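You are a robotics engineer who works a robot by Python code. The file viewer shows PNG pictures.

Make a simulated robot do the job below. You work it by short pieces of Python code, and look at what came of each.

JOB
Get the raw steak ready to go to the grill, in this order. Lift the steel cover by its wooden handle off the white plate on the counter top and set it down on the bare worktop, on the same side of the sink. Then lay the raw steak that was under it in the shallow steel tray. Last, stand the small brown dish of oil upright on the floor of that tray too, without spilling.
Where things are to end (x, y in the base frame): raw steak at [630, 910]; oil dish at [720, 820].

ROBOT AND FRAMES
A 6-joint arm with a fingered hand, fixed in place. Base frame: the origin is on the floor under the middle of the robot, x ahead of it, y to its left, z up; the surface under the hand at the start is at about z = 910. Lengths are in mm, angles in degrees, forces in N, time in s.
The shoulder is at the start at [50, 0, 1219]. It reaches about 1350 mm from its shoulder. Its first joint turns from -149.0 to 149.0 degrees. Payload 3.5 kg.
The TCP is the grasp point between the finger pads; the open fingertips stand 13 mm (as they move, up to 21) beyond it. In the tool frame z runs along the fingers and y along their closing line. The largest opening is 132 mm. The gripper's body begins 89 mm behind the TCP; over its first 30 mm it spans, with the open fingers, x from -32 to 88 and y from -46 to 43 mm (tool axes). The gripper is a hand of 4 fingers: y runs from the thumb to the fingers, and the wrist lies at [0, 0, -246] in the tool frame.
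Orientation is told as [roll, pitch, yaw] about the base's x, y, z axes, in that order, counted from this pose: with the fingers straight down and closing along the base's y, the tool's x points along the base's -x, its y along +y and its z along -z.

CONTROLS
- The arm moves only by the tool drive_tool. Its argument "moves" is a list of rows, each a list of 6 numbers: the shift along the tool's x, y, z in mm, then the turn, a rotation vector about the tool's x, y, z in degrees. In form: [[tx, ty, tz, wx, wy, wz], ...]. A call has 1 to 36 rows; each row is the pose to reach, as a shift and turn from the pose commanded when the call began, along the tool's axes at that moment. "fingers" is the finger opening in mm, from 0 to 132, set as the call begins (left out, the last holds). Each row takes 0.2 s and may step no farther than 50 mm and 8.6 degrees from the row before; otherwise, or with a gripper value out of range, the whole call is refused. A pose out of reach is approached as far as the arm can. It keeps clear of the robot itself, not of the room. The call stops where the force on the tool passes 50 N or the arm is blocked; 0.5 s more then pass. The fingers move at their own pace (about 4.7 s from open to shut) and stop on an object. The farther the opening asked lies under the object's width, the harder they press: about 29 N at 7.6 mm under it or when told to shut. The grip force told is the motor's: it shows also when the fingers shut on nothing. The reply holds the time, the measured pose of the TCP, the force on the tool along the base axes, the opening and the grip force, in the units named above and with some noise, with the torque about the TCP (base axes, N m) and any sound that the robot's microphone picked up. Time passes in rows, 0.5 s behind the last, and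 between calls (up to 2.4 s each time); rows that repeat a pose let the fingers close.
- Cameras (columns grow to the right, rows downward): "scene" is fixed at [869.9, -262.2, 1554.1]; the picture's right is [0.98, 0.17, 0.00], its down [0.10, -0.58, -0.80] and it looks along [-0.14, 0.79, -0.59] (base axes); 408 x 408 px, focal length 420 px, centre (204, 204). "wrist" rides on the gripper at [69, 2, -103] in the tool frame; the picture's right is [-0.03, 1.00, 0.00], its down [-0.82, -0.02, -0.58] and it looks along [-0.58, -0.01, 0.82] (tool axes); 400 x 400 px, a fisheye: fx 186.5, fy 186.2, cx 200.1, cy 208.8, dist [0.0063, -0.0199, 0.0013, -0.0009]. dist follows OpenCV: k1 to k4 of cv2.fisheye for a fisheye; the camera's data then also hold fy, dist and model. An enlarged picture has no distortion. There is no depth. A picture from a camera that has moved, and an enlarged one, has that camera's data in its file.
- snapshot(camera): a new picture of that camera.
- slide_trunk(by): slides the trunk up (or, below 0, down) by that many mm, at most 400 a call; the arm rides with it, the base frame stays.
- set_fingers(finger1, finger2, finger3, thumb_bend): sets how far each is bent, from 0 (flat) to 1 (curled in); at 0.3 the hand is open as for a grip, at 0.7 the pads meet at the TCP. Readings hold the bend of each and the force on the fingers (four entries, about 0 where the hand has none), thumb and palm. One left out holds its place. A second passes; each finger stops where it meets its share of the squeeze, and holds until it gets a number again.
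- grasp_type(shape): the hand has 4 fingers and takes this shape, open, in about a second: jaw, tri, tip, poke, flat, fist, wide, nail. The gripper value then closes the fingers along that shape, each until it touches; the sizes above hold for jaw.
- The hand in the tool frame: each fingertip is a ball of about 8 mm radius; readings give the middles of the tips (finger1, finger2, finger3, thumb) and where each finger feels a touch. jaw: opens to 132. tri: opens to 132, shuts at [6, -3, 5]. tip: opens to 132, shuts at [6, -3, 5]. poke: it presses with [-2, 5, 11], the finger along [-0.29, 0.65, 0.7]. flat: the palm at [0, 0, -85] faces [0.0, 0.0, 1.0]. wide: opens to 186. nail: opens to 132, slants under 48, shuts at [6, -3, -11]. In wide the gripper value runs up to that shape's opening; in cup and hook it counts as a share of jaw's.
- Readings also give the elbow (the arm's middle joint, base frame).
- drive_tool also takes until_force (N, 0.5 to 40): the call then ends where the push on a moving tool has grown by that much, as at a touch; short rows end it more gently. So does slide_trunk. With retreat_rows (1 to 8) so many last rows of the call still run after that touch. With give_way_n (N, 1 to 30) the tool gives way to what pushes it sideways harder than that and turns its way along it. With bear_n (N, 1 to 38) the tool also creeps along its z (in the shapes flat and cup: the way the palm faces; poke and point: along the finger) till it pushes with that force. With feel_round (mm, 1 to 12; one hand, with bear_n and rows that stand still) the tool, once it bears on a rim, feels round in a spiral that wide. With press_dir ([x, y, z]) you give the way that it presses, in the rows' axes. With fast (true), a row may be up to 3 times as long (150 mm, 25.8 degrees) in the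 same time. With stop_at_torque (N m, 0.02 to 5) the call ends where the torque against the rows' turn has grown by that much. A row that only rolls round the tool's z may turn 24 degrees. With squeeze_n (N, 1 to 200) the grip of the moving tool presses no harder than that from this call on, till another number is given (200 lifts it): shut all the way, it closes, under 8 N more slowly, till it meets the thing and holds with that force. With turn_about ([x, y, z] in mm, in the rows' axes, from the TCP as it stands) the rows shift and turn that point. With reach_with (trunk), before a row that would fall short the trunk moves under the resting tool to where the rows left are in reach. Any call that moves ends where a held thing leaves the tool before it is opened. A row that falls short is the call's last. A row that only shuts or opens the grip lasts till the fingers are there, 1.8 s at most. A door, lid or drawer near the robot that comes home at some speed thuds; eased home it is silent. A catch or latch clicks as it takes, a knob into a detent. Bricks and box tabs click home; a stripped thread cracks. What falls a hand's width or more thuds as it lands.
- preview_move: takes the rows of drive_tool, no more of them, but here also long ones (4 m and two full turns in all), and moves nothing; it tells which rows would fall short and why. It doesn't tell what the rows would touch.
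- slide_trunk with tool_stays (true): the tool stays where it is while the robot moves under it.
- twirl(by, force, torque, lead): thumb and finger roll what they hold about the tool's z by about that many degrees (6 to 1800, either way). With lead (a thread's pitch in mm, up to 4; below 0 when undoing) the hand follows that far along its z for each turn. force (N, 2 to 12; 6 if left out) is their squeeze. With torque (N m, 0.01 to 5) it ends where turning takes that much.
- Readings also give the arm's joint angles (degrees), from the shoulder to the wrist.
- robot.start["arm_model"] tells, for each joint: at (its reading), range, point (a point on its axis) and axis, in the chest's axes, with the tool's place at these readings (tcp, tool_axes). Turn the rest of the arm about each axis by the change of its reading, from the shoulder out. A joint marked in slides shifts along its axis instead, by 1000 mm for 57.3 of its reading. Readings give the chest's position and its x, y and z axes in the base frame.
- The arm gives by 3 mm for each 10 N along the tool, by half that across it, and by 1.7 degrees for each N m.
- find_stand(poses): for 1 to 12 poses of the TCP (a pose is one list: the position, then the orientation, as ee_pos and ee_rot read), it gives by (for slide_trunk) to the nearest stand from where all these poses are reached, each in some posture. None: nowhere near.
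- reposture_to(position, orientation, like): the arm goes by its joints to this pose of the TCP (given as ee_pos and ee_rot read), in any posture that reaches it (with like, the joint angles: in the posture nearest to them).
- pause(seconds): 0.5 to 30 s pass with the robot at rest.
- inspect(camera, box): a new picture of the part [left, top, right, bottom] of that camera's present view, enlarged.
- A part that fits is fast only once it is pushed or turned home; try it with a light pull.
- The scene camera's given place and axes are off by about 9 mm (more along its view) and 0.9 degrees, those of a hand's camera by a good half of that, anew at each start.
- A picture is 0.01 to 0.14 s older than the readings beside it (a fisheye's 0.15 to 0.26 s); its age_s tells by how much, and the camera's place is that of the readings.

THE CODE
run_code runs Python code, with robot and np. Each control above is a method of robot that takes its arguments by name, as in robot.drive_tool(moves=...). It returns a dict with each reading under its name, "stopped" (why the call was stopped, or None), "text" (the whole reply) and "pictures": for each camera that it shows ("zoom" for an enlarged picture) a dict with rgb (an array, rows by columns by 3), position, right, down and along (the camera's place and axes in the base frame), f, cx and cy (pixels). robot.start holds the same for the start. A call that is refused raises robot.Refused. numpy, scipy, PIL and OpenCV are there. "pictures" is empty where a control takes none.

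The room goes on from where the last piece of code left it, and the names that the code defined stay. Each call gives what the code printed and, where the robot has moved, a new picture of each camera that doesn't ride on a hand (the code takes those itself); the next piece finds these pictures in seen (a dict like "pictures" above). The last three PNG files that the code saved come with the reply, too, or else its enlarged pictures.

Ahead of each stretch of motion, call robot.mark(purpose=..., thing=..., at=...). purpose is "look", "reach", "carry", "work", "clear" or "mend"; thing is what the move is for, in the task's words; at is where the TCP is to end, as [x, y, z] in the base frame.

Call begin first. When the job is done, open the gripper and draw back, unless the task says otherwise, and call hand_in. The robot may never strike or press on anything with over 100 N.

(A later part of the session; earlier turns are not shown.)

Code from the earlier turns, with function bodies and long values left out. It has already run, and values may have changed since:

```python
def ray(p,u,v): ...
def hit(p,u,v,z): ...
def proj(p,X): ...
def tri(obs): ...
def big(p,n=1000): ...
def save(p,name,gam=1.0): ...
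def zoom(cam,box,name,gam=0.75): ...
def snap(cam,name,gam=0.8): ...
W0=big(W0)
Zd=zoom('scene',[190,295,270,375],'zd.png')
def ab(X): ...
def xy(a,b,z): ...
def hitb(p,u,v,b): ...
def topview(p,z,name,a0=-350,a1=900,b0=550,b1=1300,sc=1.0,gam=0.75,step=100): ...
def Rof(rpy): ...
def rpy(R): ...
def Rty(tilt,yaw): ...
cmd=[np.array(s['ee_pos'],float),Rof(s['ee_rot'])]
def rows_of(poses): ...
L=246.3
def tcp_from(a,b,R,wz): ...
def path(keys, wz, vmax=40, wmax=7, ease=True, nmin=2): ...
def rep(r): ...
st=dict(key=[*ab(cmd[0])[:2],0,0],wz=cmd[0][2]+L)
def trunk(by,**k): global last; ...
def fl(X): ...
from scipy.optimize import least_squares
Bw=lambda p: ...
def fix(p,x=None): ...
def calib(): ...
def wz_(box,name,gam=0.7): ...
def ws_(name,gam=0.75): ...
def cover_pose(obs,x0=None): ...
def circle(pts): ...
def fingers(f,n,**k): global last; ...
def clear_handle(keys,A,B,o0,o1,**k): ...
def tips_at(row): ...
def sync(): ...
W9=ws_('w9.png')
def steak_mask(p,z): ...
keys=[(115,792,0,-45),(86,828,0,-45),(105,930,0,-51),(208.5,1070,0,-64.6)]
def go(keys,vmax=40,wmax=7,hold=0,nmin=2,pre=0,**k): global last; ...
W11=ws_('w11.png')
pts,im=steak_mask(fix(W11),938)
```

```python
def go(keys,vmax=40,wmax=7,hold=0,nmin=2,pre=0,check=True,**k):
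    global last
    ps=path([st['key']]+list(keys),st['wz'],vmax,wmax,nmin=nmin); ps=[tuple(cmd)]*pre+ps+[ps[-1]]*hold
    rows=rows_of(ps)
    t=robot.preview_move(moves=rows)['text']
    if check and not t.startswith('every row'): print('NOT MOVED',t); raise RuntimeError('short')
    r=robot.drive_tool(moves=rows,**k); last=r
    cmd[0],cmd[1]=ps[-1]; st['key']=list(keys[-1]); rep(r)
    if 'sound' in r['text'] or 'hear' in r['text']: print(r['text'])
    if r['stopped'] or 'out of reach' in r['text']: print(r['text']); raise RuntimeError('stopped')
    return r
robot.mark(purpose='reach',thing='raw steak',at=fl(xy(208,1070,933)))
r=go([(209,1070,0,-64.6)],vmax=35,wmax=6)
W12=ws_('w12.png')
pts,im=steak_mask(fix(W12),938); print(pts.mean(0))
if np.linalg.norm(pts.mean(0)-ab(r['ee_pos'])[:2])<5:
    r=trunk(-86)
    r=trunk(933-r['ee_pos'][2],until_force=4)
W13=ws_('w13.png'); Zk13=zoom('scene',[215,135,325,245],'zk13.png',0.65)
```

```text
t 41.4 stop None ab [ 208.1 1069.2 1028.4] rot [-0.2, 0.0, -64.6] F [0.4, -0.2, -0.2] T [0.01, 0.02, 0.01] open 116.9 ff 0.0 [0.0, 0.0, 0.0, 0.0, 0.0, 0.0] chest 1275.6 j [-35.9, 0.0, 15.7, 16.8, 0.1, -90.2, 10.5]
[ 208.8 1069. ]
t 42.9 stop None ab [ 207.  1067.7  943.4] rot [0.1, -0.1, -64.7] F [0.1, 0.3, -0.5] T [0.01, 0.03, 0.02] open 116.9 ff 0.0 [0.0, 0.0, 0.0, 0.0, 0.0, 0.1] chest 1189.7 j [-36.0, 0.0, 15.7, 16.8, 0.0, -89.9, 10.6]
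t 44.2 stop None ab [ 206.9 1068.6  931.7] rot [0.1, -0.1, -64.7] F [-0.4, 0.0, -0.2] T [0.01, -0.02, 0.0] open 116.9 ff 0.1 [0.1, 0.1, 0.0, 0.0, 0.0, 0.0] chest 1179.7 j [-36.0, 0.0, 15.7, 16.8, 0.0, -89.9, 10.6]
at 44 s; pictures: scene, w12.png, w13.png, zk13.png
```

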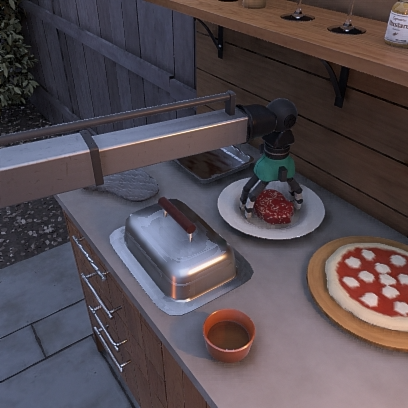

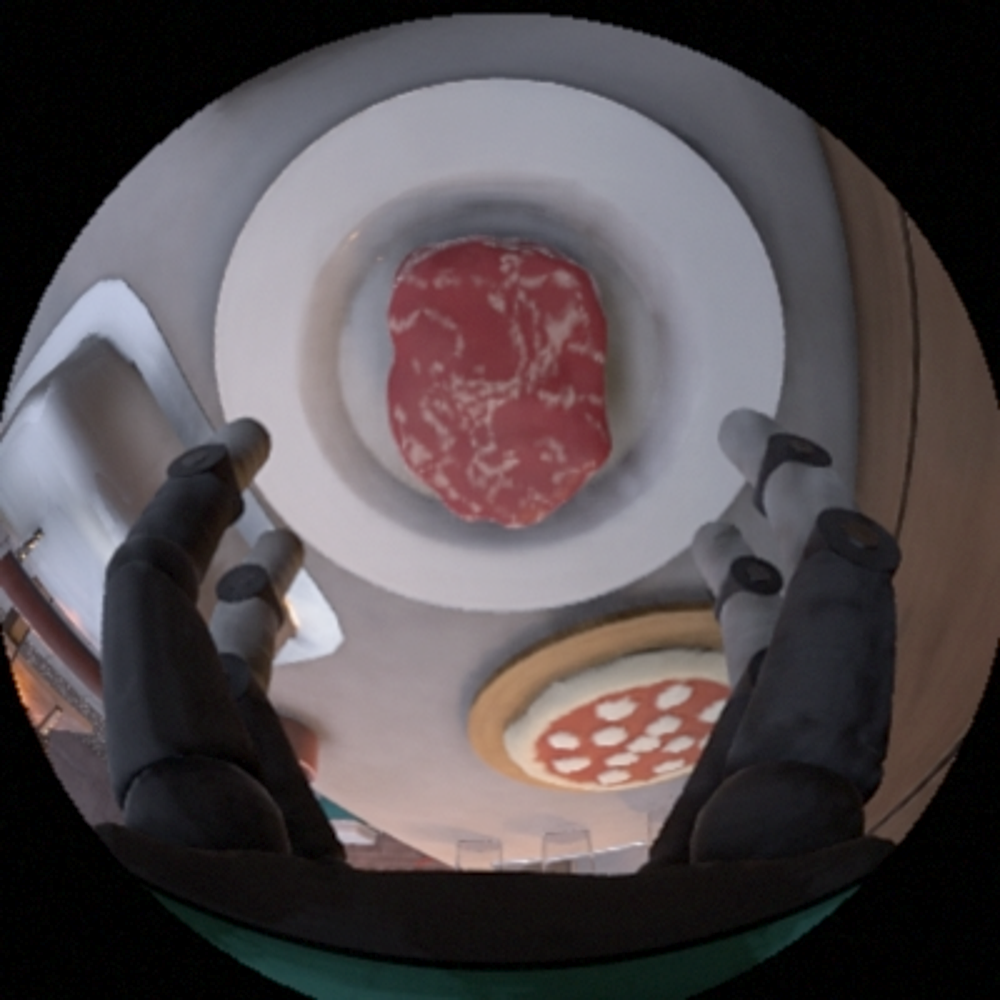

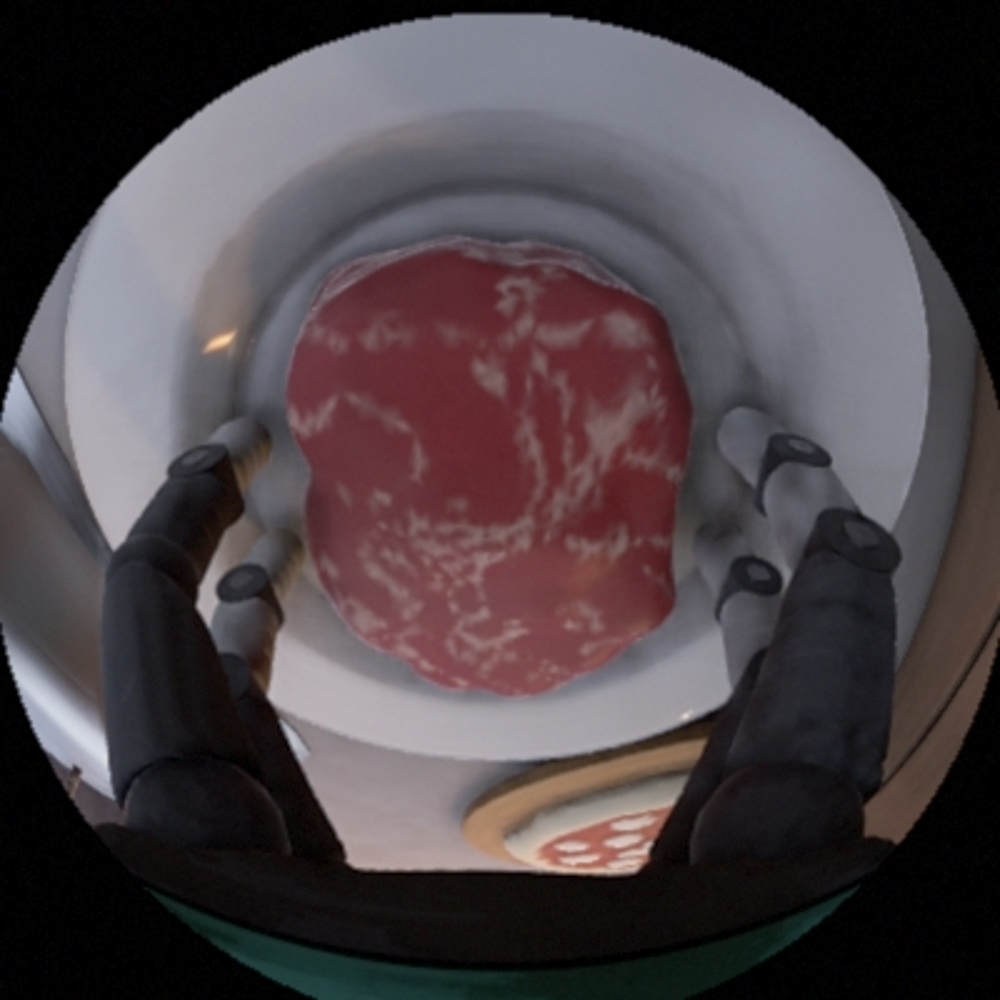

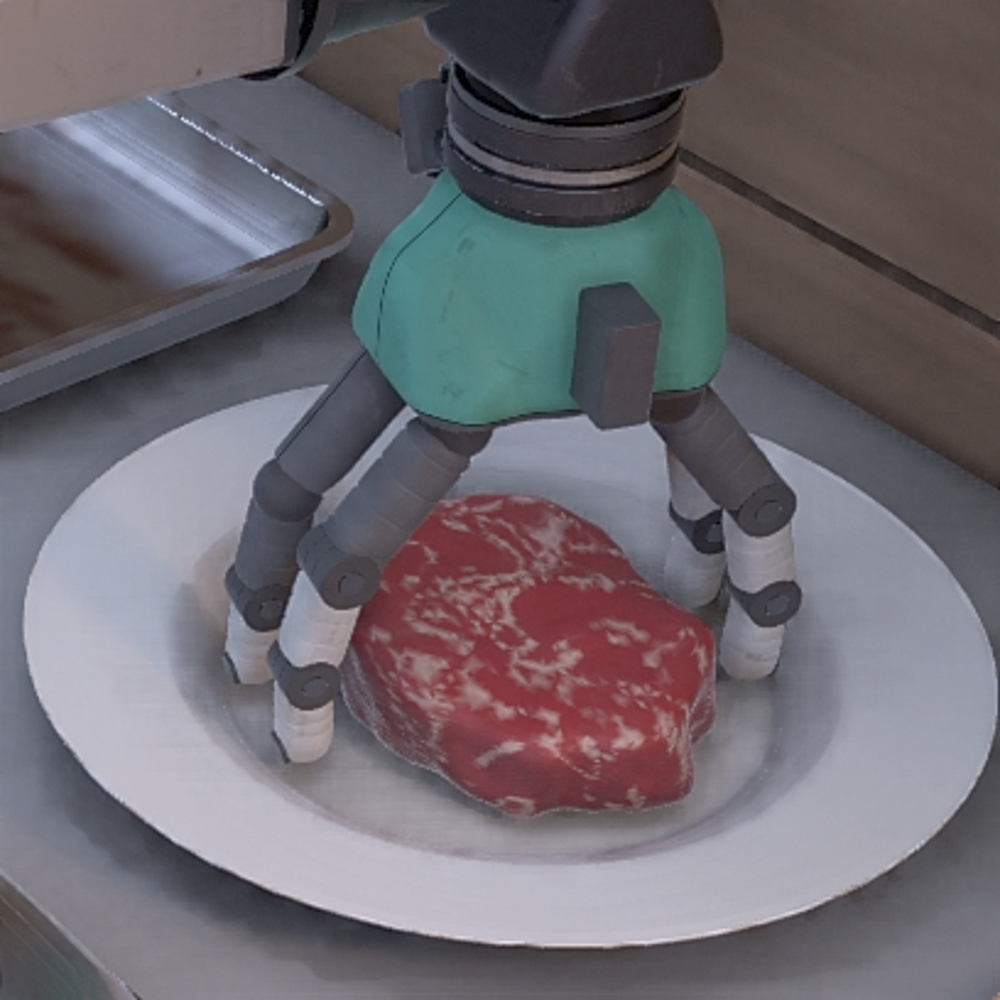

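```python
r=fingers(0,3,squeeze_n=16); print(r['fingertips'],r.get('touch'))
if r['finger_force']>8 and r['opening']>70:
    robot.mark(purpose='carry',thing='raw steak',at=[630,910,929])
    r=trunk(48); print(r['fingertips'])
W14=ws_('w14.png'); Zk14=zoom('scene',[215,125,325,235],'zk14.png',0.65)
topview(fix(W11),938,'topw.png',a0=-130,a1=170,b0=940,b1=1240,sc=2.5,step=20)
```

```text
t 47.5 stop None ab [ 206.9 1068.9  931.4] rot [0.1, -0.1, -64.7] F [-0.4, 1.4, 0.2] T [0.01, 0.04, -0.01] open 38.3 ff 16.1 [0.1, 0.0, 0.0, 0.1, 0.0, 0.0] chest 1179.7 j [-36.0, 0.0, 15.7, 16.8, 0.0, -89.9, 10.6]
[[18.2, 18.0, 2.6], [-17.9, 21.5, 1.9], [-18.3, -18.0, 1.6], [19.5, -24.8, 3.0]] None
at 48 s; pictures: scene, w14.png, zk14.png, topw.png
```

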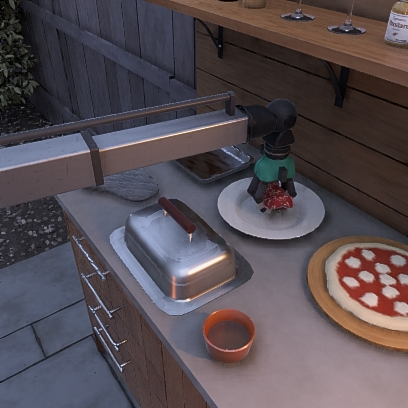

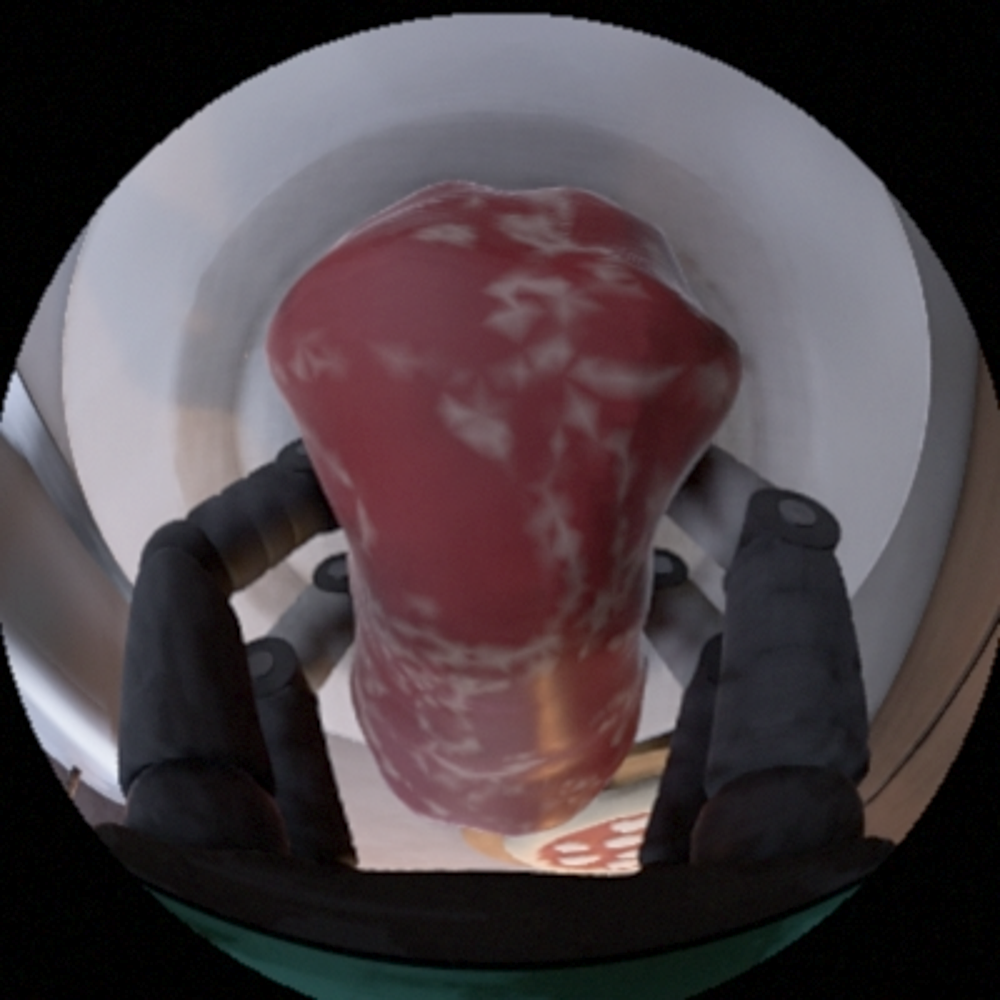

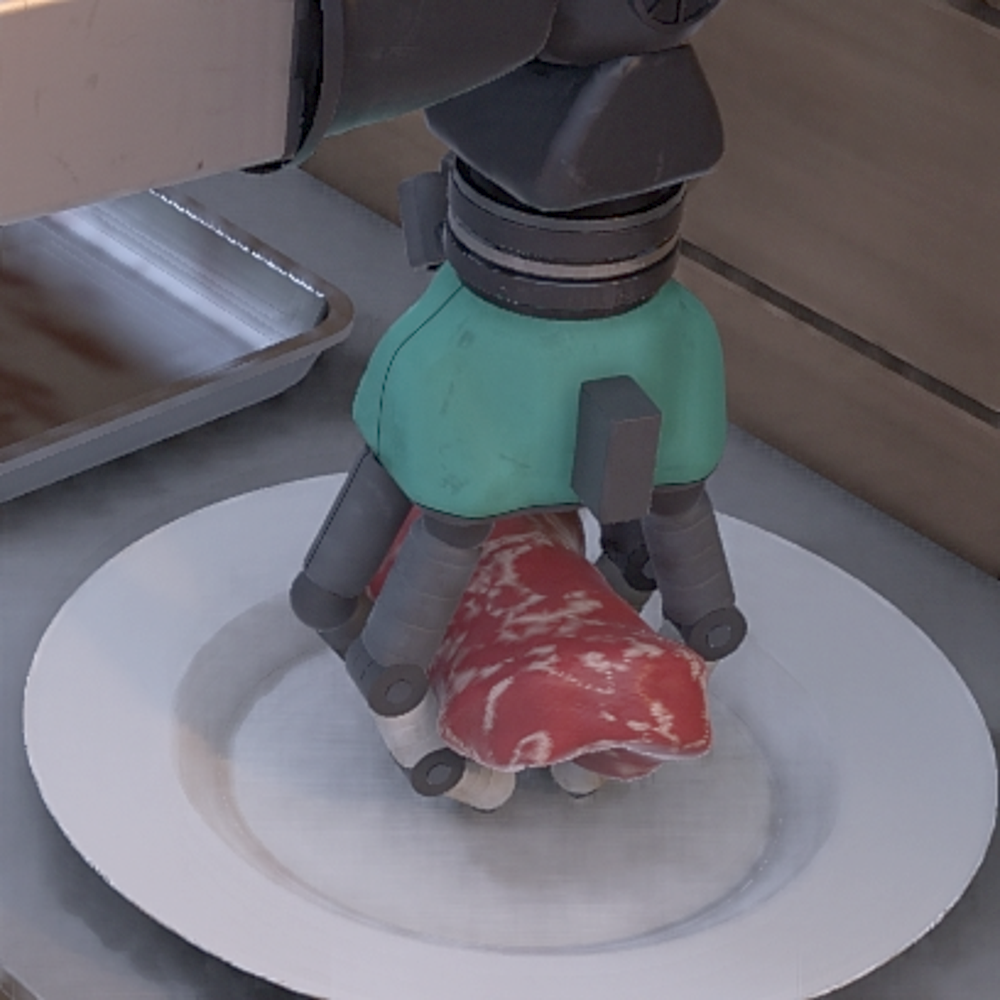

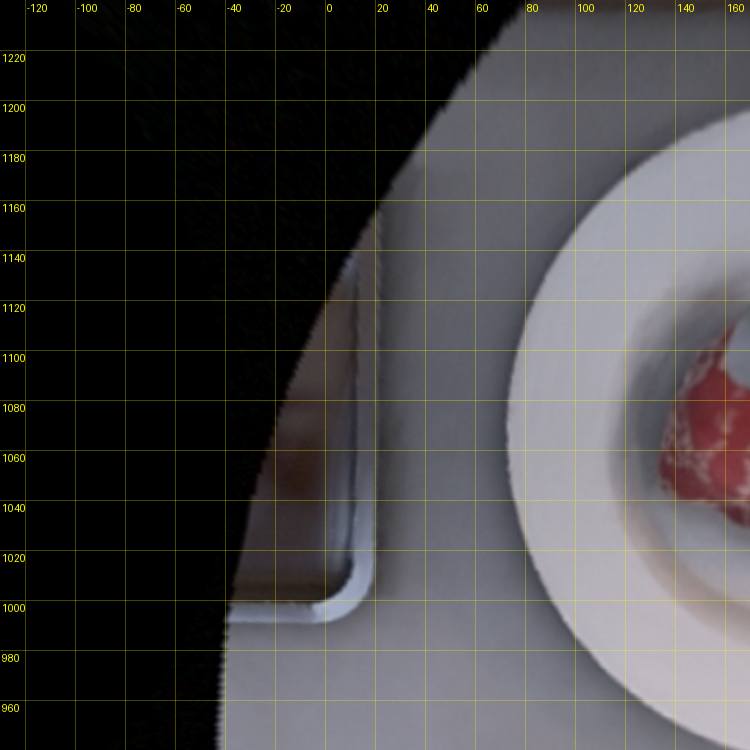

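```python
robot.mark(purpose='carry',thing='raw steak',at=[630,910,929])
r=trunk(45); print(r['fingertips'])
W15=ws_('w15.png')
f=W15['rgb'][450:600,420:580].astype(float); print(f.mean((0,1)),W14['rgb'][450:600,420:580].mean((0,1)))
Zk15=zoom('scene',[215,125,325,235],'zk15.png',0.65)
if r['wrist_force'][2]<-1.5 and r['opening']>25:
    sync()
    r=go([(-189,1090,0,-134.6)],vmax=32,wmax=6)
    W16=ws_('w16.png'); Zt16=zoom('scene',[135,80,265,210],'zt16.png',0.65)
```

```text
t 49.2 stop None ab [ 206.9 1069.2  977.1] rot [0.1, -0.1, -64.7] F [0.2, -0.5, -2.6] T [0.0, 0.0, -0.01] open 12.7 ff 16.5 [0.1, 0.0, 0.1, 0.0, 0.0, 0.1] chest 1223.2 j [-36.0, 0.0, 15.7, 16.8, 0.0, -89.9, 10.6]
[[18.1, 3.0, -0.1], [-18.0, 6.1, -0.1], [-17.8, -4.6, 1.4], [17.9, -9.3, 1.6]]
[59.6 24.5 28.9] [70.1 26.9 31.9]
at 49 s; pictures: scene, w15.png, zk15.png
```

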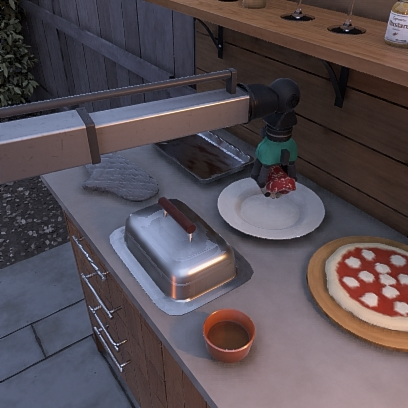

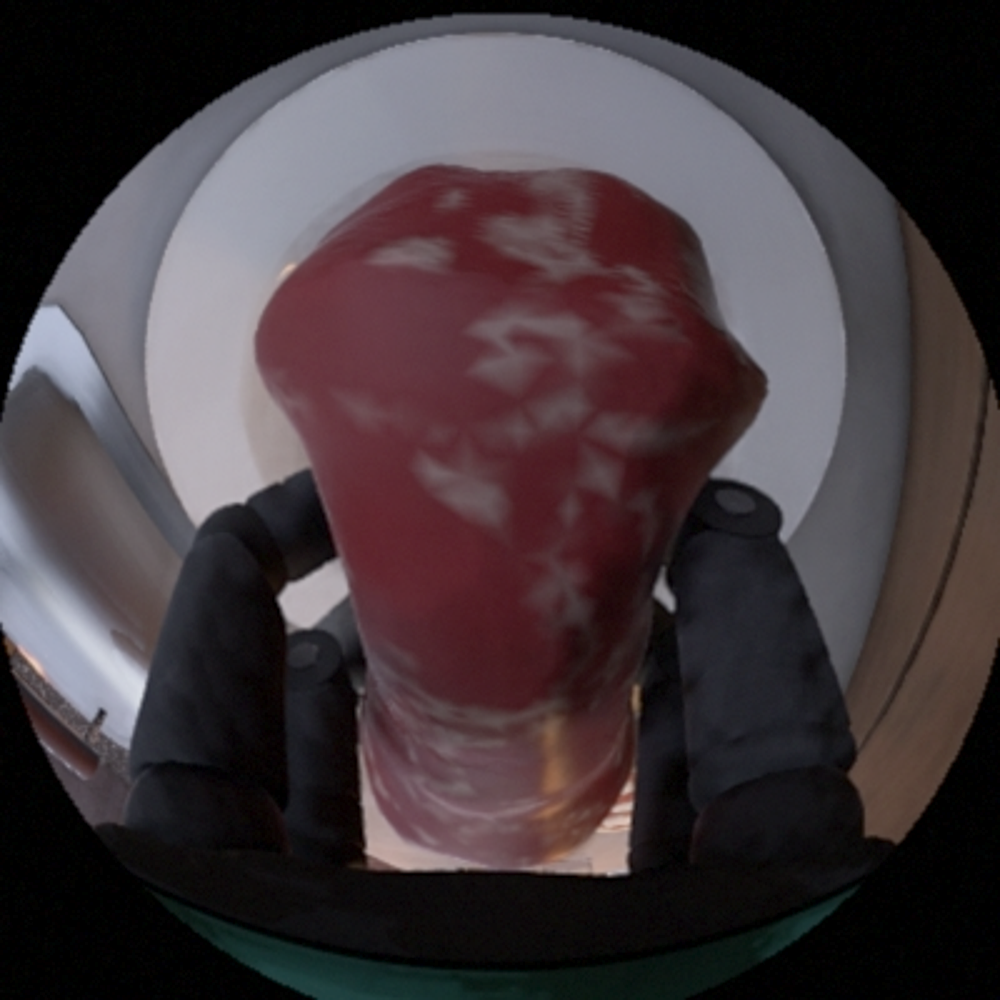

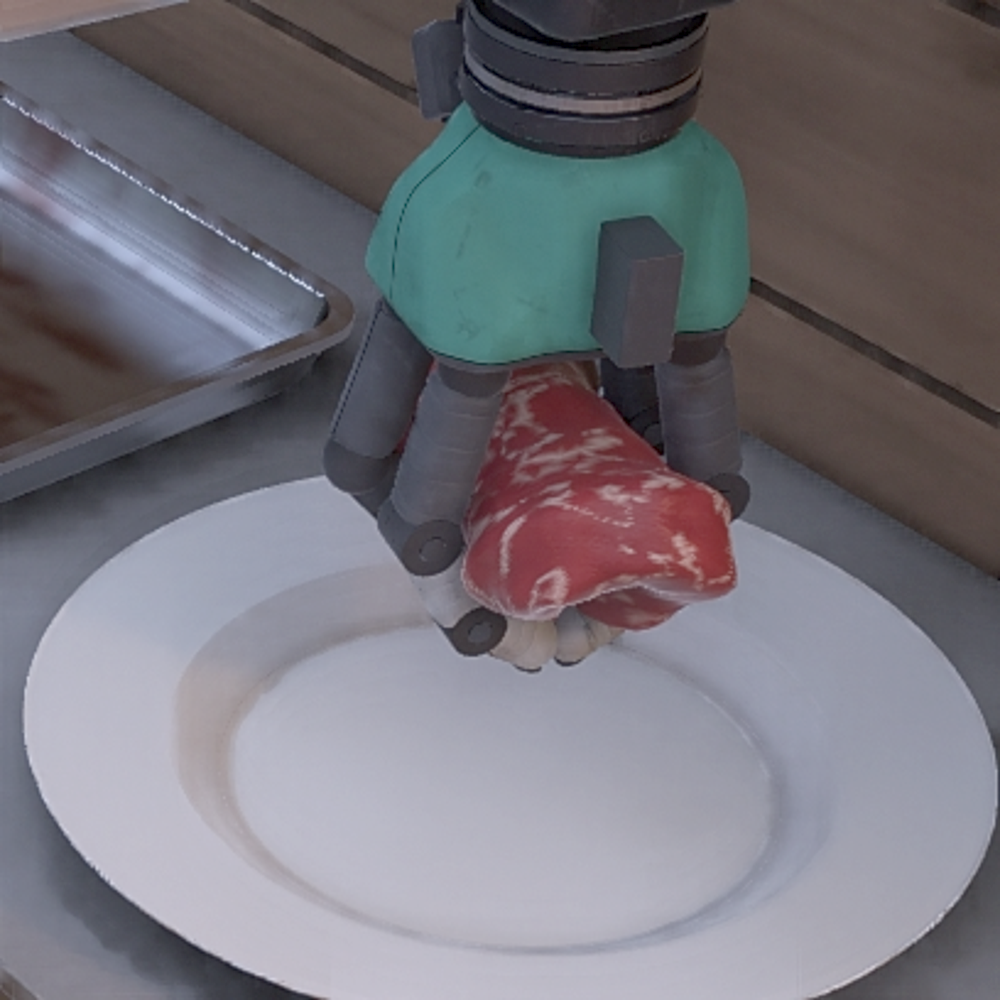

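```python
robot.mark(purpose='carry',thing='raw steak',at=[630,910,929])
sync()
r=go([(-188,1090,0,-134.6)],vmax=34,wmax=6)
W16=ws_('w16.png'); Zt16=zoom('scene',[135,80,265,210],'zt16.png',0.65)
topview(fix(W16),940,'topw.png',a0=-330,a1=70,b0=940,b1=1280,sc=2.5,step=20)
```

```text
sync [ 207.6 1068.5  976.7] [0.0, 0.0, -64.6] 1223.0
t 53.0 stop None ab [-188.  1089.   977.2] rot [0.0, -0.2, -134.3] F [-1.0, -0.4, -2.9] T [0.0, 0.0, -0.03] open 10.8 ff 15.6 [0.0, 0.1, 0.0, 0.0, 0.1, 0.0] chest 1223.7 j [-57.4, 0.0, 16.6, 17.6, 0.0, -90.0, 101.7]
at 53 s; pictures: scene, w16.png, zt16.png, topw.png
```

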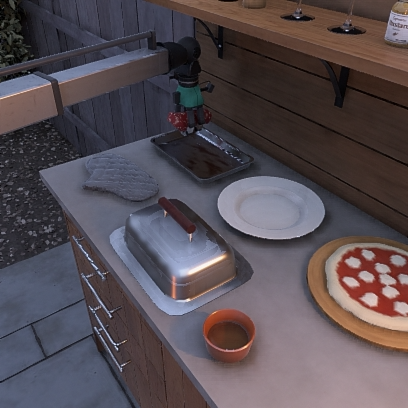

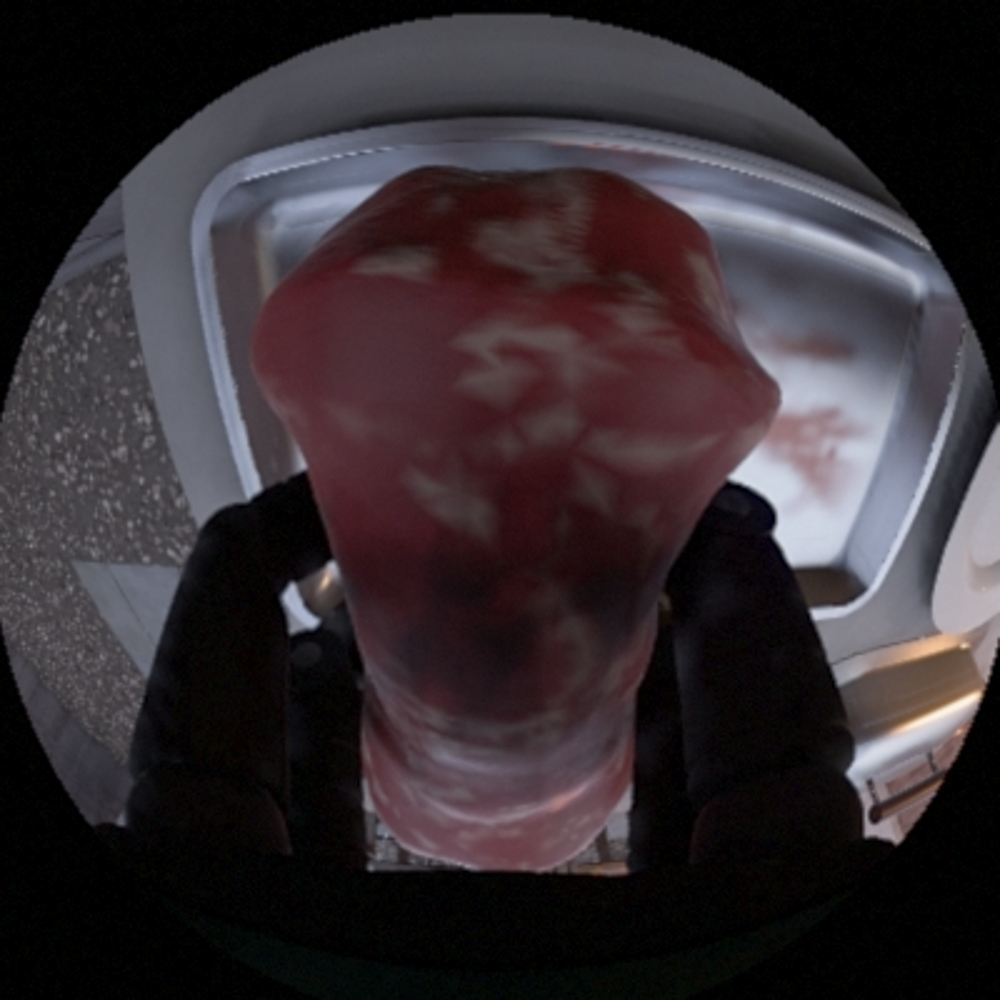

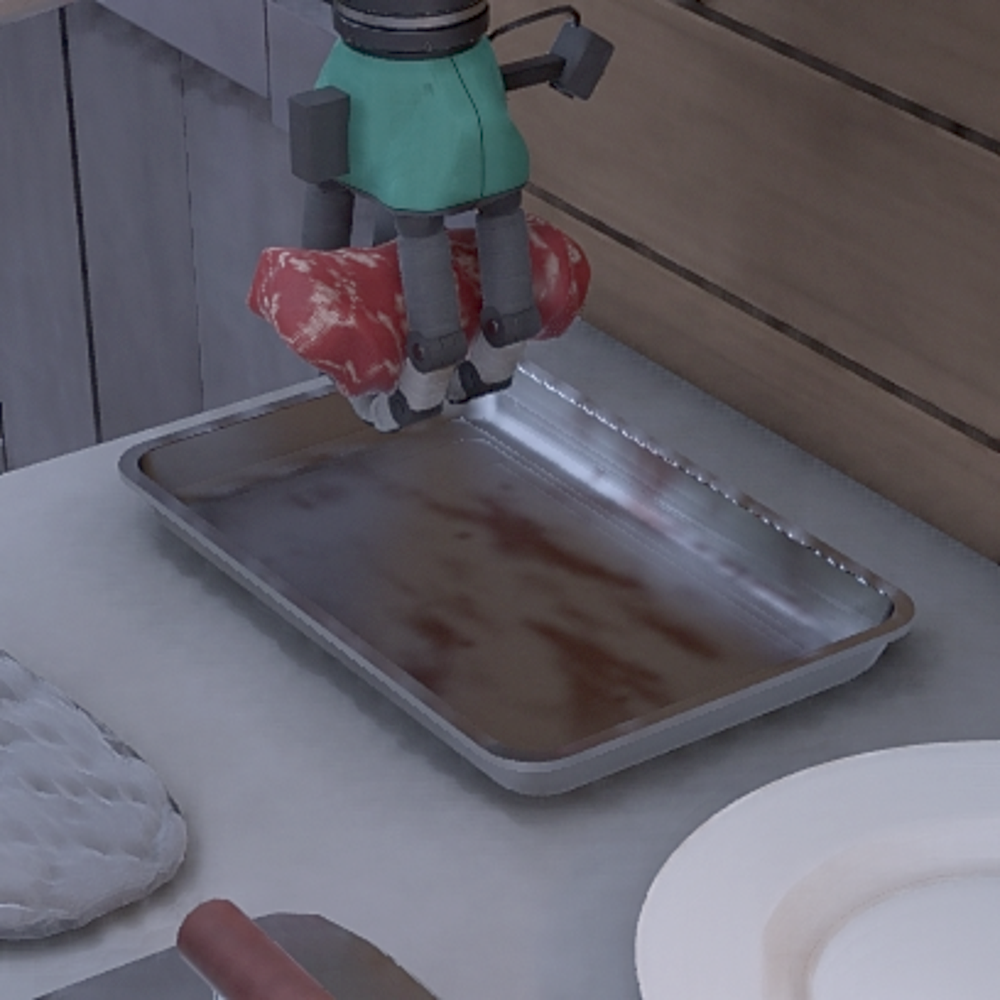

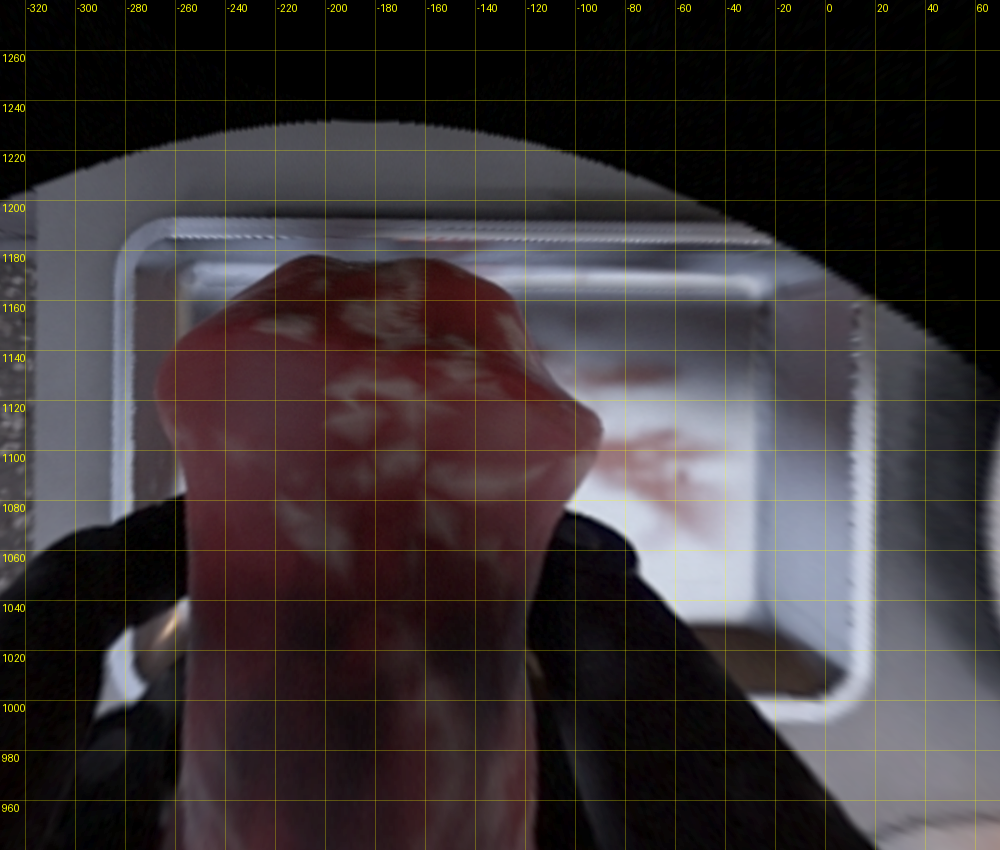

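```python
r=trunk(-47)
if not r['stopped'] and r['wrist_force'][2]<3:
    robot.mark(purpose='clear',thing='raw steak',at=fl(xy(-188,1090,930)))
    r=fingers(116,12); print(r['text'])
W17=ws_('w17.png'); Zt17=zoom('scene',[135,80,265,210],'zt17.png',0.65)
```

```text
t 54.1 stop None ab [-188.5 1090.   930. ] rot [-0.1, -0.2, -134.3] F [-0.5, -0.3, -2.2] T [0.0, -0.01, 0.0] open 10.8 ff 15.9 [0.1, 0.0, 0.0, 0.0, 0.0, 0.0] chest 1177.9 j [-57.4, 0.0, 16.6, 17.6, 0.1, -90.0, 101.7]
t 57.5 stop None ab [-188.1 1090.6  930. ] rot [0.0, 0.1, -134.8] F [-0.4, 0.6, 0.2] T [-0.02, 0.0, 0.02] open 117.2 ff 0.0 [0.0, 0.0, 0.1, 0.0, 0.1, 0.1] chest 1176.2 j [-57.4, 0.0, 16.6, 17.7, 0.0, -90.0, 102.1]
clock: 57.5
ee_pos: [631.8, 908.6, 930.0]
ee_rot: [0.0, 0.1, -134.8]
wrist_force: [-0.4, 0.6, 0.2]
mean force: [-0.01, -0.03, -0.15]
ft_torque: [-0.02, 0.0, 0.02]
opening: 117.2
finger_force: 0.0
shape: jaw
bend: [0.34, 0.35, 0.35, 0.34]
finger forces: [0.0, 0.0, 0.1, 0.0, 0.1, 0.1]
fingertips: [[17.5, 66.5, 4.5], [-17.8, 66.9, 5.2], [-18.8, -66.5, 5.6], [17.6, -65.6, 5.4]]
joint angles: [-57.4, 0.0, 16.6, 17.7, 0.0, -90.0, 102.1]
elbow: [577.1, 821.9, 1176.1]
joints allow a turn about the tool's z of: [70.0, -270.0]
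trunk travel left (down, up): [-842.0, 128.0]
chest position: [-0.4, 0.9, 1176.2]
chest axes: [[1.0, 0.0, 0.0], [0.0, 1.0, 0.0], [0.0, 0.0, 1.0]]
at 58 s; pictures: scene, w17.png, zt17.png
```

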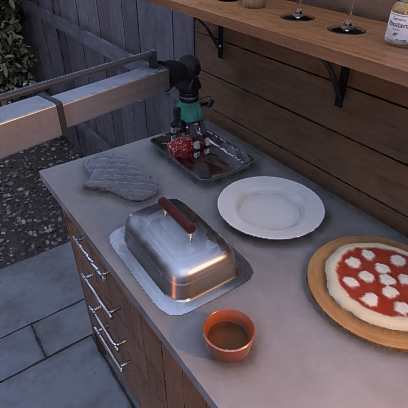

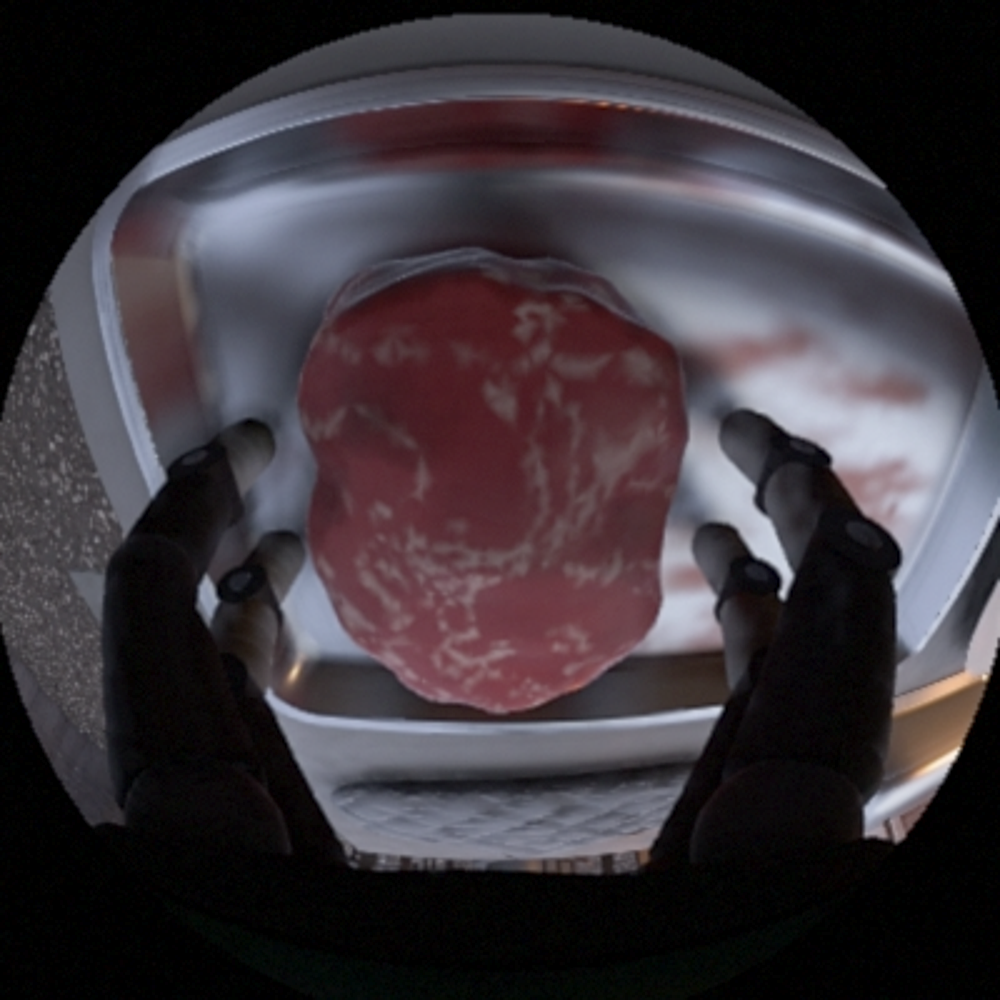

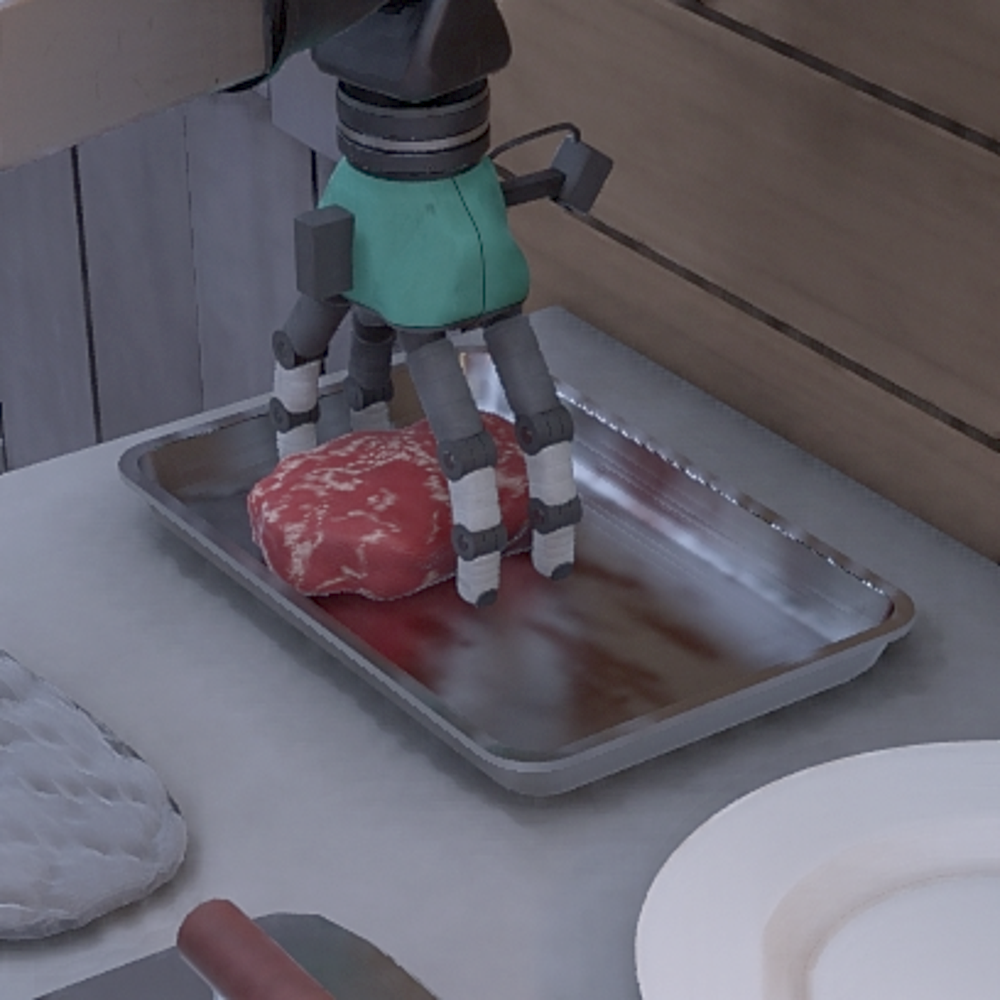

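```python
rim=[(Zd,u,v) for u,v in [(159,430),(250,245),(480,172),(700,243),(815,450),(735,632),(500,713),(250,620)]]+[(W0,u,v) for u,v in [(535,60),(740,239),(820,218)]]+[(W9,u,v) for u,v in [(415,712),(478,747),(543,714)]]
def fit_rim(rim,x0):
    o=least_squares(lambda x:[np.linalg.norm(ab(hit(fix(p),u,v,x[2]))[:2]-x[:2])-x[3] for p,u,v in rim],x0); print('rim',o.x,o.fun); return o.x
D=fit_rim(rim,[455,732,957,45])
assert abs(D[2]-957)<12
robot.mark(purpose='clear',thing='raw steak',at=fl(xy(-188,1090,1000)))
r=trunk(70); sync()
robot.mark(purpose='reach',thing='small brown dish of oil',at=fl(xy(D[0],D[1],944)))
r=go([(120,1050,0,-105),(345,965,0,-82),(438,850,0,-68),(D[0],D[1],0,-60)],vmax=46,wmax=7,fingers=116)
W18=ws_('w18.png'); Zw18=wz_([140,100,260,220],'zw18.png'); Zt18=zoom('scene',[135,95,265,225],'zt18.png',0.65)
```

```text
rim [454.8 732.8 956.2  45.7] [ 0.3  0.5  0.  -0.  -0.7 -0.5 -0.6 -0.1  1.6  1.6  0.5 -1.  -0.4 -1.3]
t 58.9 stop None ab [-189.1 1091.3 1000. ] rot [0.0, 0.1, -134.8] F [0.1, 0.3, -0.1] T [-0.02, 0.0, 0.0] open 117.2 ff 0.0 [0.1, 0.1, 0.0, 0.1, 0.0, 0.1] chest 1245.4 j [-57.4, 0.0, 16.6, 17.6, 0.0, -90.0, 102.1]
sync [-188.3 1090.4 1000.2] [0.0, 0.0, -134.6] 1246.5
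NOT MOVED would fall short: row 16 (row 16: the arm can't take that pose from this posture; short by 11.0 mm and 1.0 degrees; another posture of the arm reaches the last pose; with reach_with the robot looks for a place from which the rows are in reach)
fingertips at the last pose, as now bent (base frame): [[887.0, 251.0, 995.0], [904.0, 220.0, 995.0], [790.0, 154.0, 995.0], [772.0, 185.0, 995.0]]
Traceback (most recent call last):
  File "code37", line 10, in <module>
    r=go([(120,1050,0,-105),(345,965,0,-82),(438,850,0,-68),(D[0],D[1],0,-60)],vmax=46,wmax=7,fingers=116)
  File "code32", line 7, in go
    if check and not t.startswith('every row'): print('NOT MOVED',t); raise RuntimeError('short')
                                                                      ^^^^^^^^^^^^^^^^^^^^^^^^^^^
RuntimeError: short
at 59 s; pictures: scene
```

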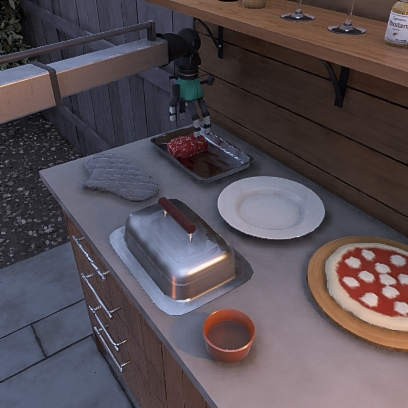

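```python
keys=[(120,1050,0,-105),(345,965,0,-82),(438,850,0,-68),(D[0],D[1],0,-60)]
ps=path([st['key']]+keys,st['wz'],46,7); print(len(ps), np.array(rows_of(ps))[[0,10,15,-1]])
for dz in(-2,-1.5,-1,-.5,0,.5,1,1.5,2):
    print(dz,robot.preview_move(moves=rows_of([(P+[0,0,dz],R) for P,R in ps]))['text'][:90].split('\n')[0])
for i in (0,5,10,15,len(ps)-1):
    print(i,[float(dz) for dz in np.arange(-5,5.1,.5) if robot.preview_move(moves=rows_of([(ps[i][0]+[0,0,dz],ps[i][1])]))['text'].startswith('every')])
```

```text
24 [[  -0.     3.9    0.     0.     0.    -0.4]
 [ -52.6  360.     0.     0.     0.   -34.6]
 [-149.3  563.3    0.     0.     0.   -56.4]
 [-357.6  643.     0.     0.     0.   -74.6]]
-2 would fall short: row 5, 6, 7, 9 (row 5: the arm is stretched; short by 23.0 mm and 2.0 de
-1.5 every row is in reach
-1 every row is in reach
-0.5 every row is in reach
0 would fall short: row 16 (row 16: the arm can't take that pose from this posture; short by
0.5 would fall short: row 16, 17, 18 (row 16: the arm can't take that pose from this posture; 
1 would fall short: row 14, 15, 16, 17, 18, 19, 21 (row 14: the arm can't take that pose fro
1.5 would fall short: row 14, 15, 16, 17, 18, 19, 21 (row 14: the arm can't take that pose fro
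2 would fall short: row 13, 14, 15, 16, 17, 18, 19, 20, 21, 22, 23, 24 (row 13: the arm can'
0 [-2.5, -2.0, -1.5, -1.0, -0.5, 0.0, 0.5, 1.0, 1.5, 2.0]
5 [-2.0, -1.5, -1.0, -0.5, 0.0, 0.5, 1.0, 1.5, 2.0, 2.5]
10 [-1.5, -1.0, -0.5, 0.0, 0.5, 1.0, 1.5, 2.0, 2.5]
15 [-2.0, -1.5, -1.0, -0.5, 0.0, 0.5, 1.0, 1.5, 2.0, 2.5]
23 [-2.5, -2.0, -1.5, -1.0, -0.5, 0.0, 0.5]
at 59 s; pictures: scene
```

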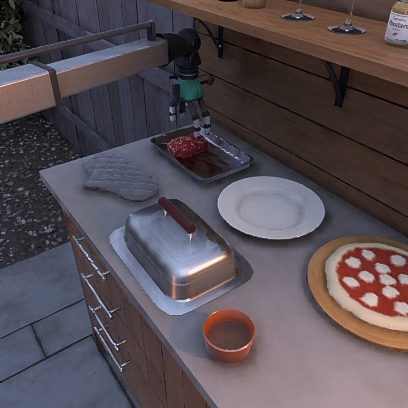

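```python
robot.mark(purpose='reach',thing='small brown dish of oil',at=fl(xy(D[0],D[1],944)))
st['wz']-=0.8
r=go(keys,vmax=46,wmax=7)
W18=ws_('w18.png'); Zw18=wz_([140,90,260,210],'zw18.png'); Zt18=zoom('scene',[135,95,265,225],'zt18.png',0.65)
```

```text
t 63.9 stop None ab [ 453.9  732.9 1000.1] rot [0.1, 0.1, -60.1] F [-1.1, 0.5, 0.3] T [0.0, -0.01, -0.01] open 117.2 ff 0.0 [0.0, 0.1, 0.1, 0.0, 0.0, 0.1] chest 1245.8 j [-14.3, 0.0, 9.2, 10.0, 0.2, -89.9, -15.6]
at 64 s; pictures: scene, w18.png, zw18.png, zt18.png
```

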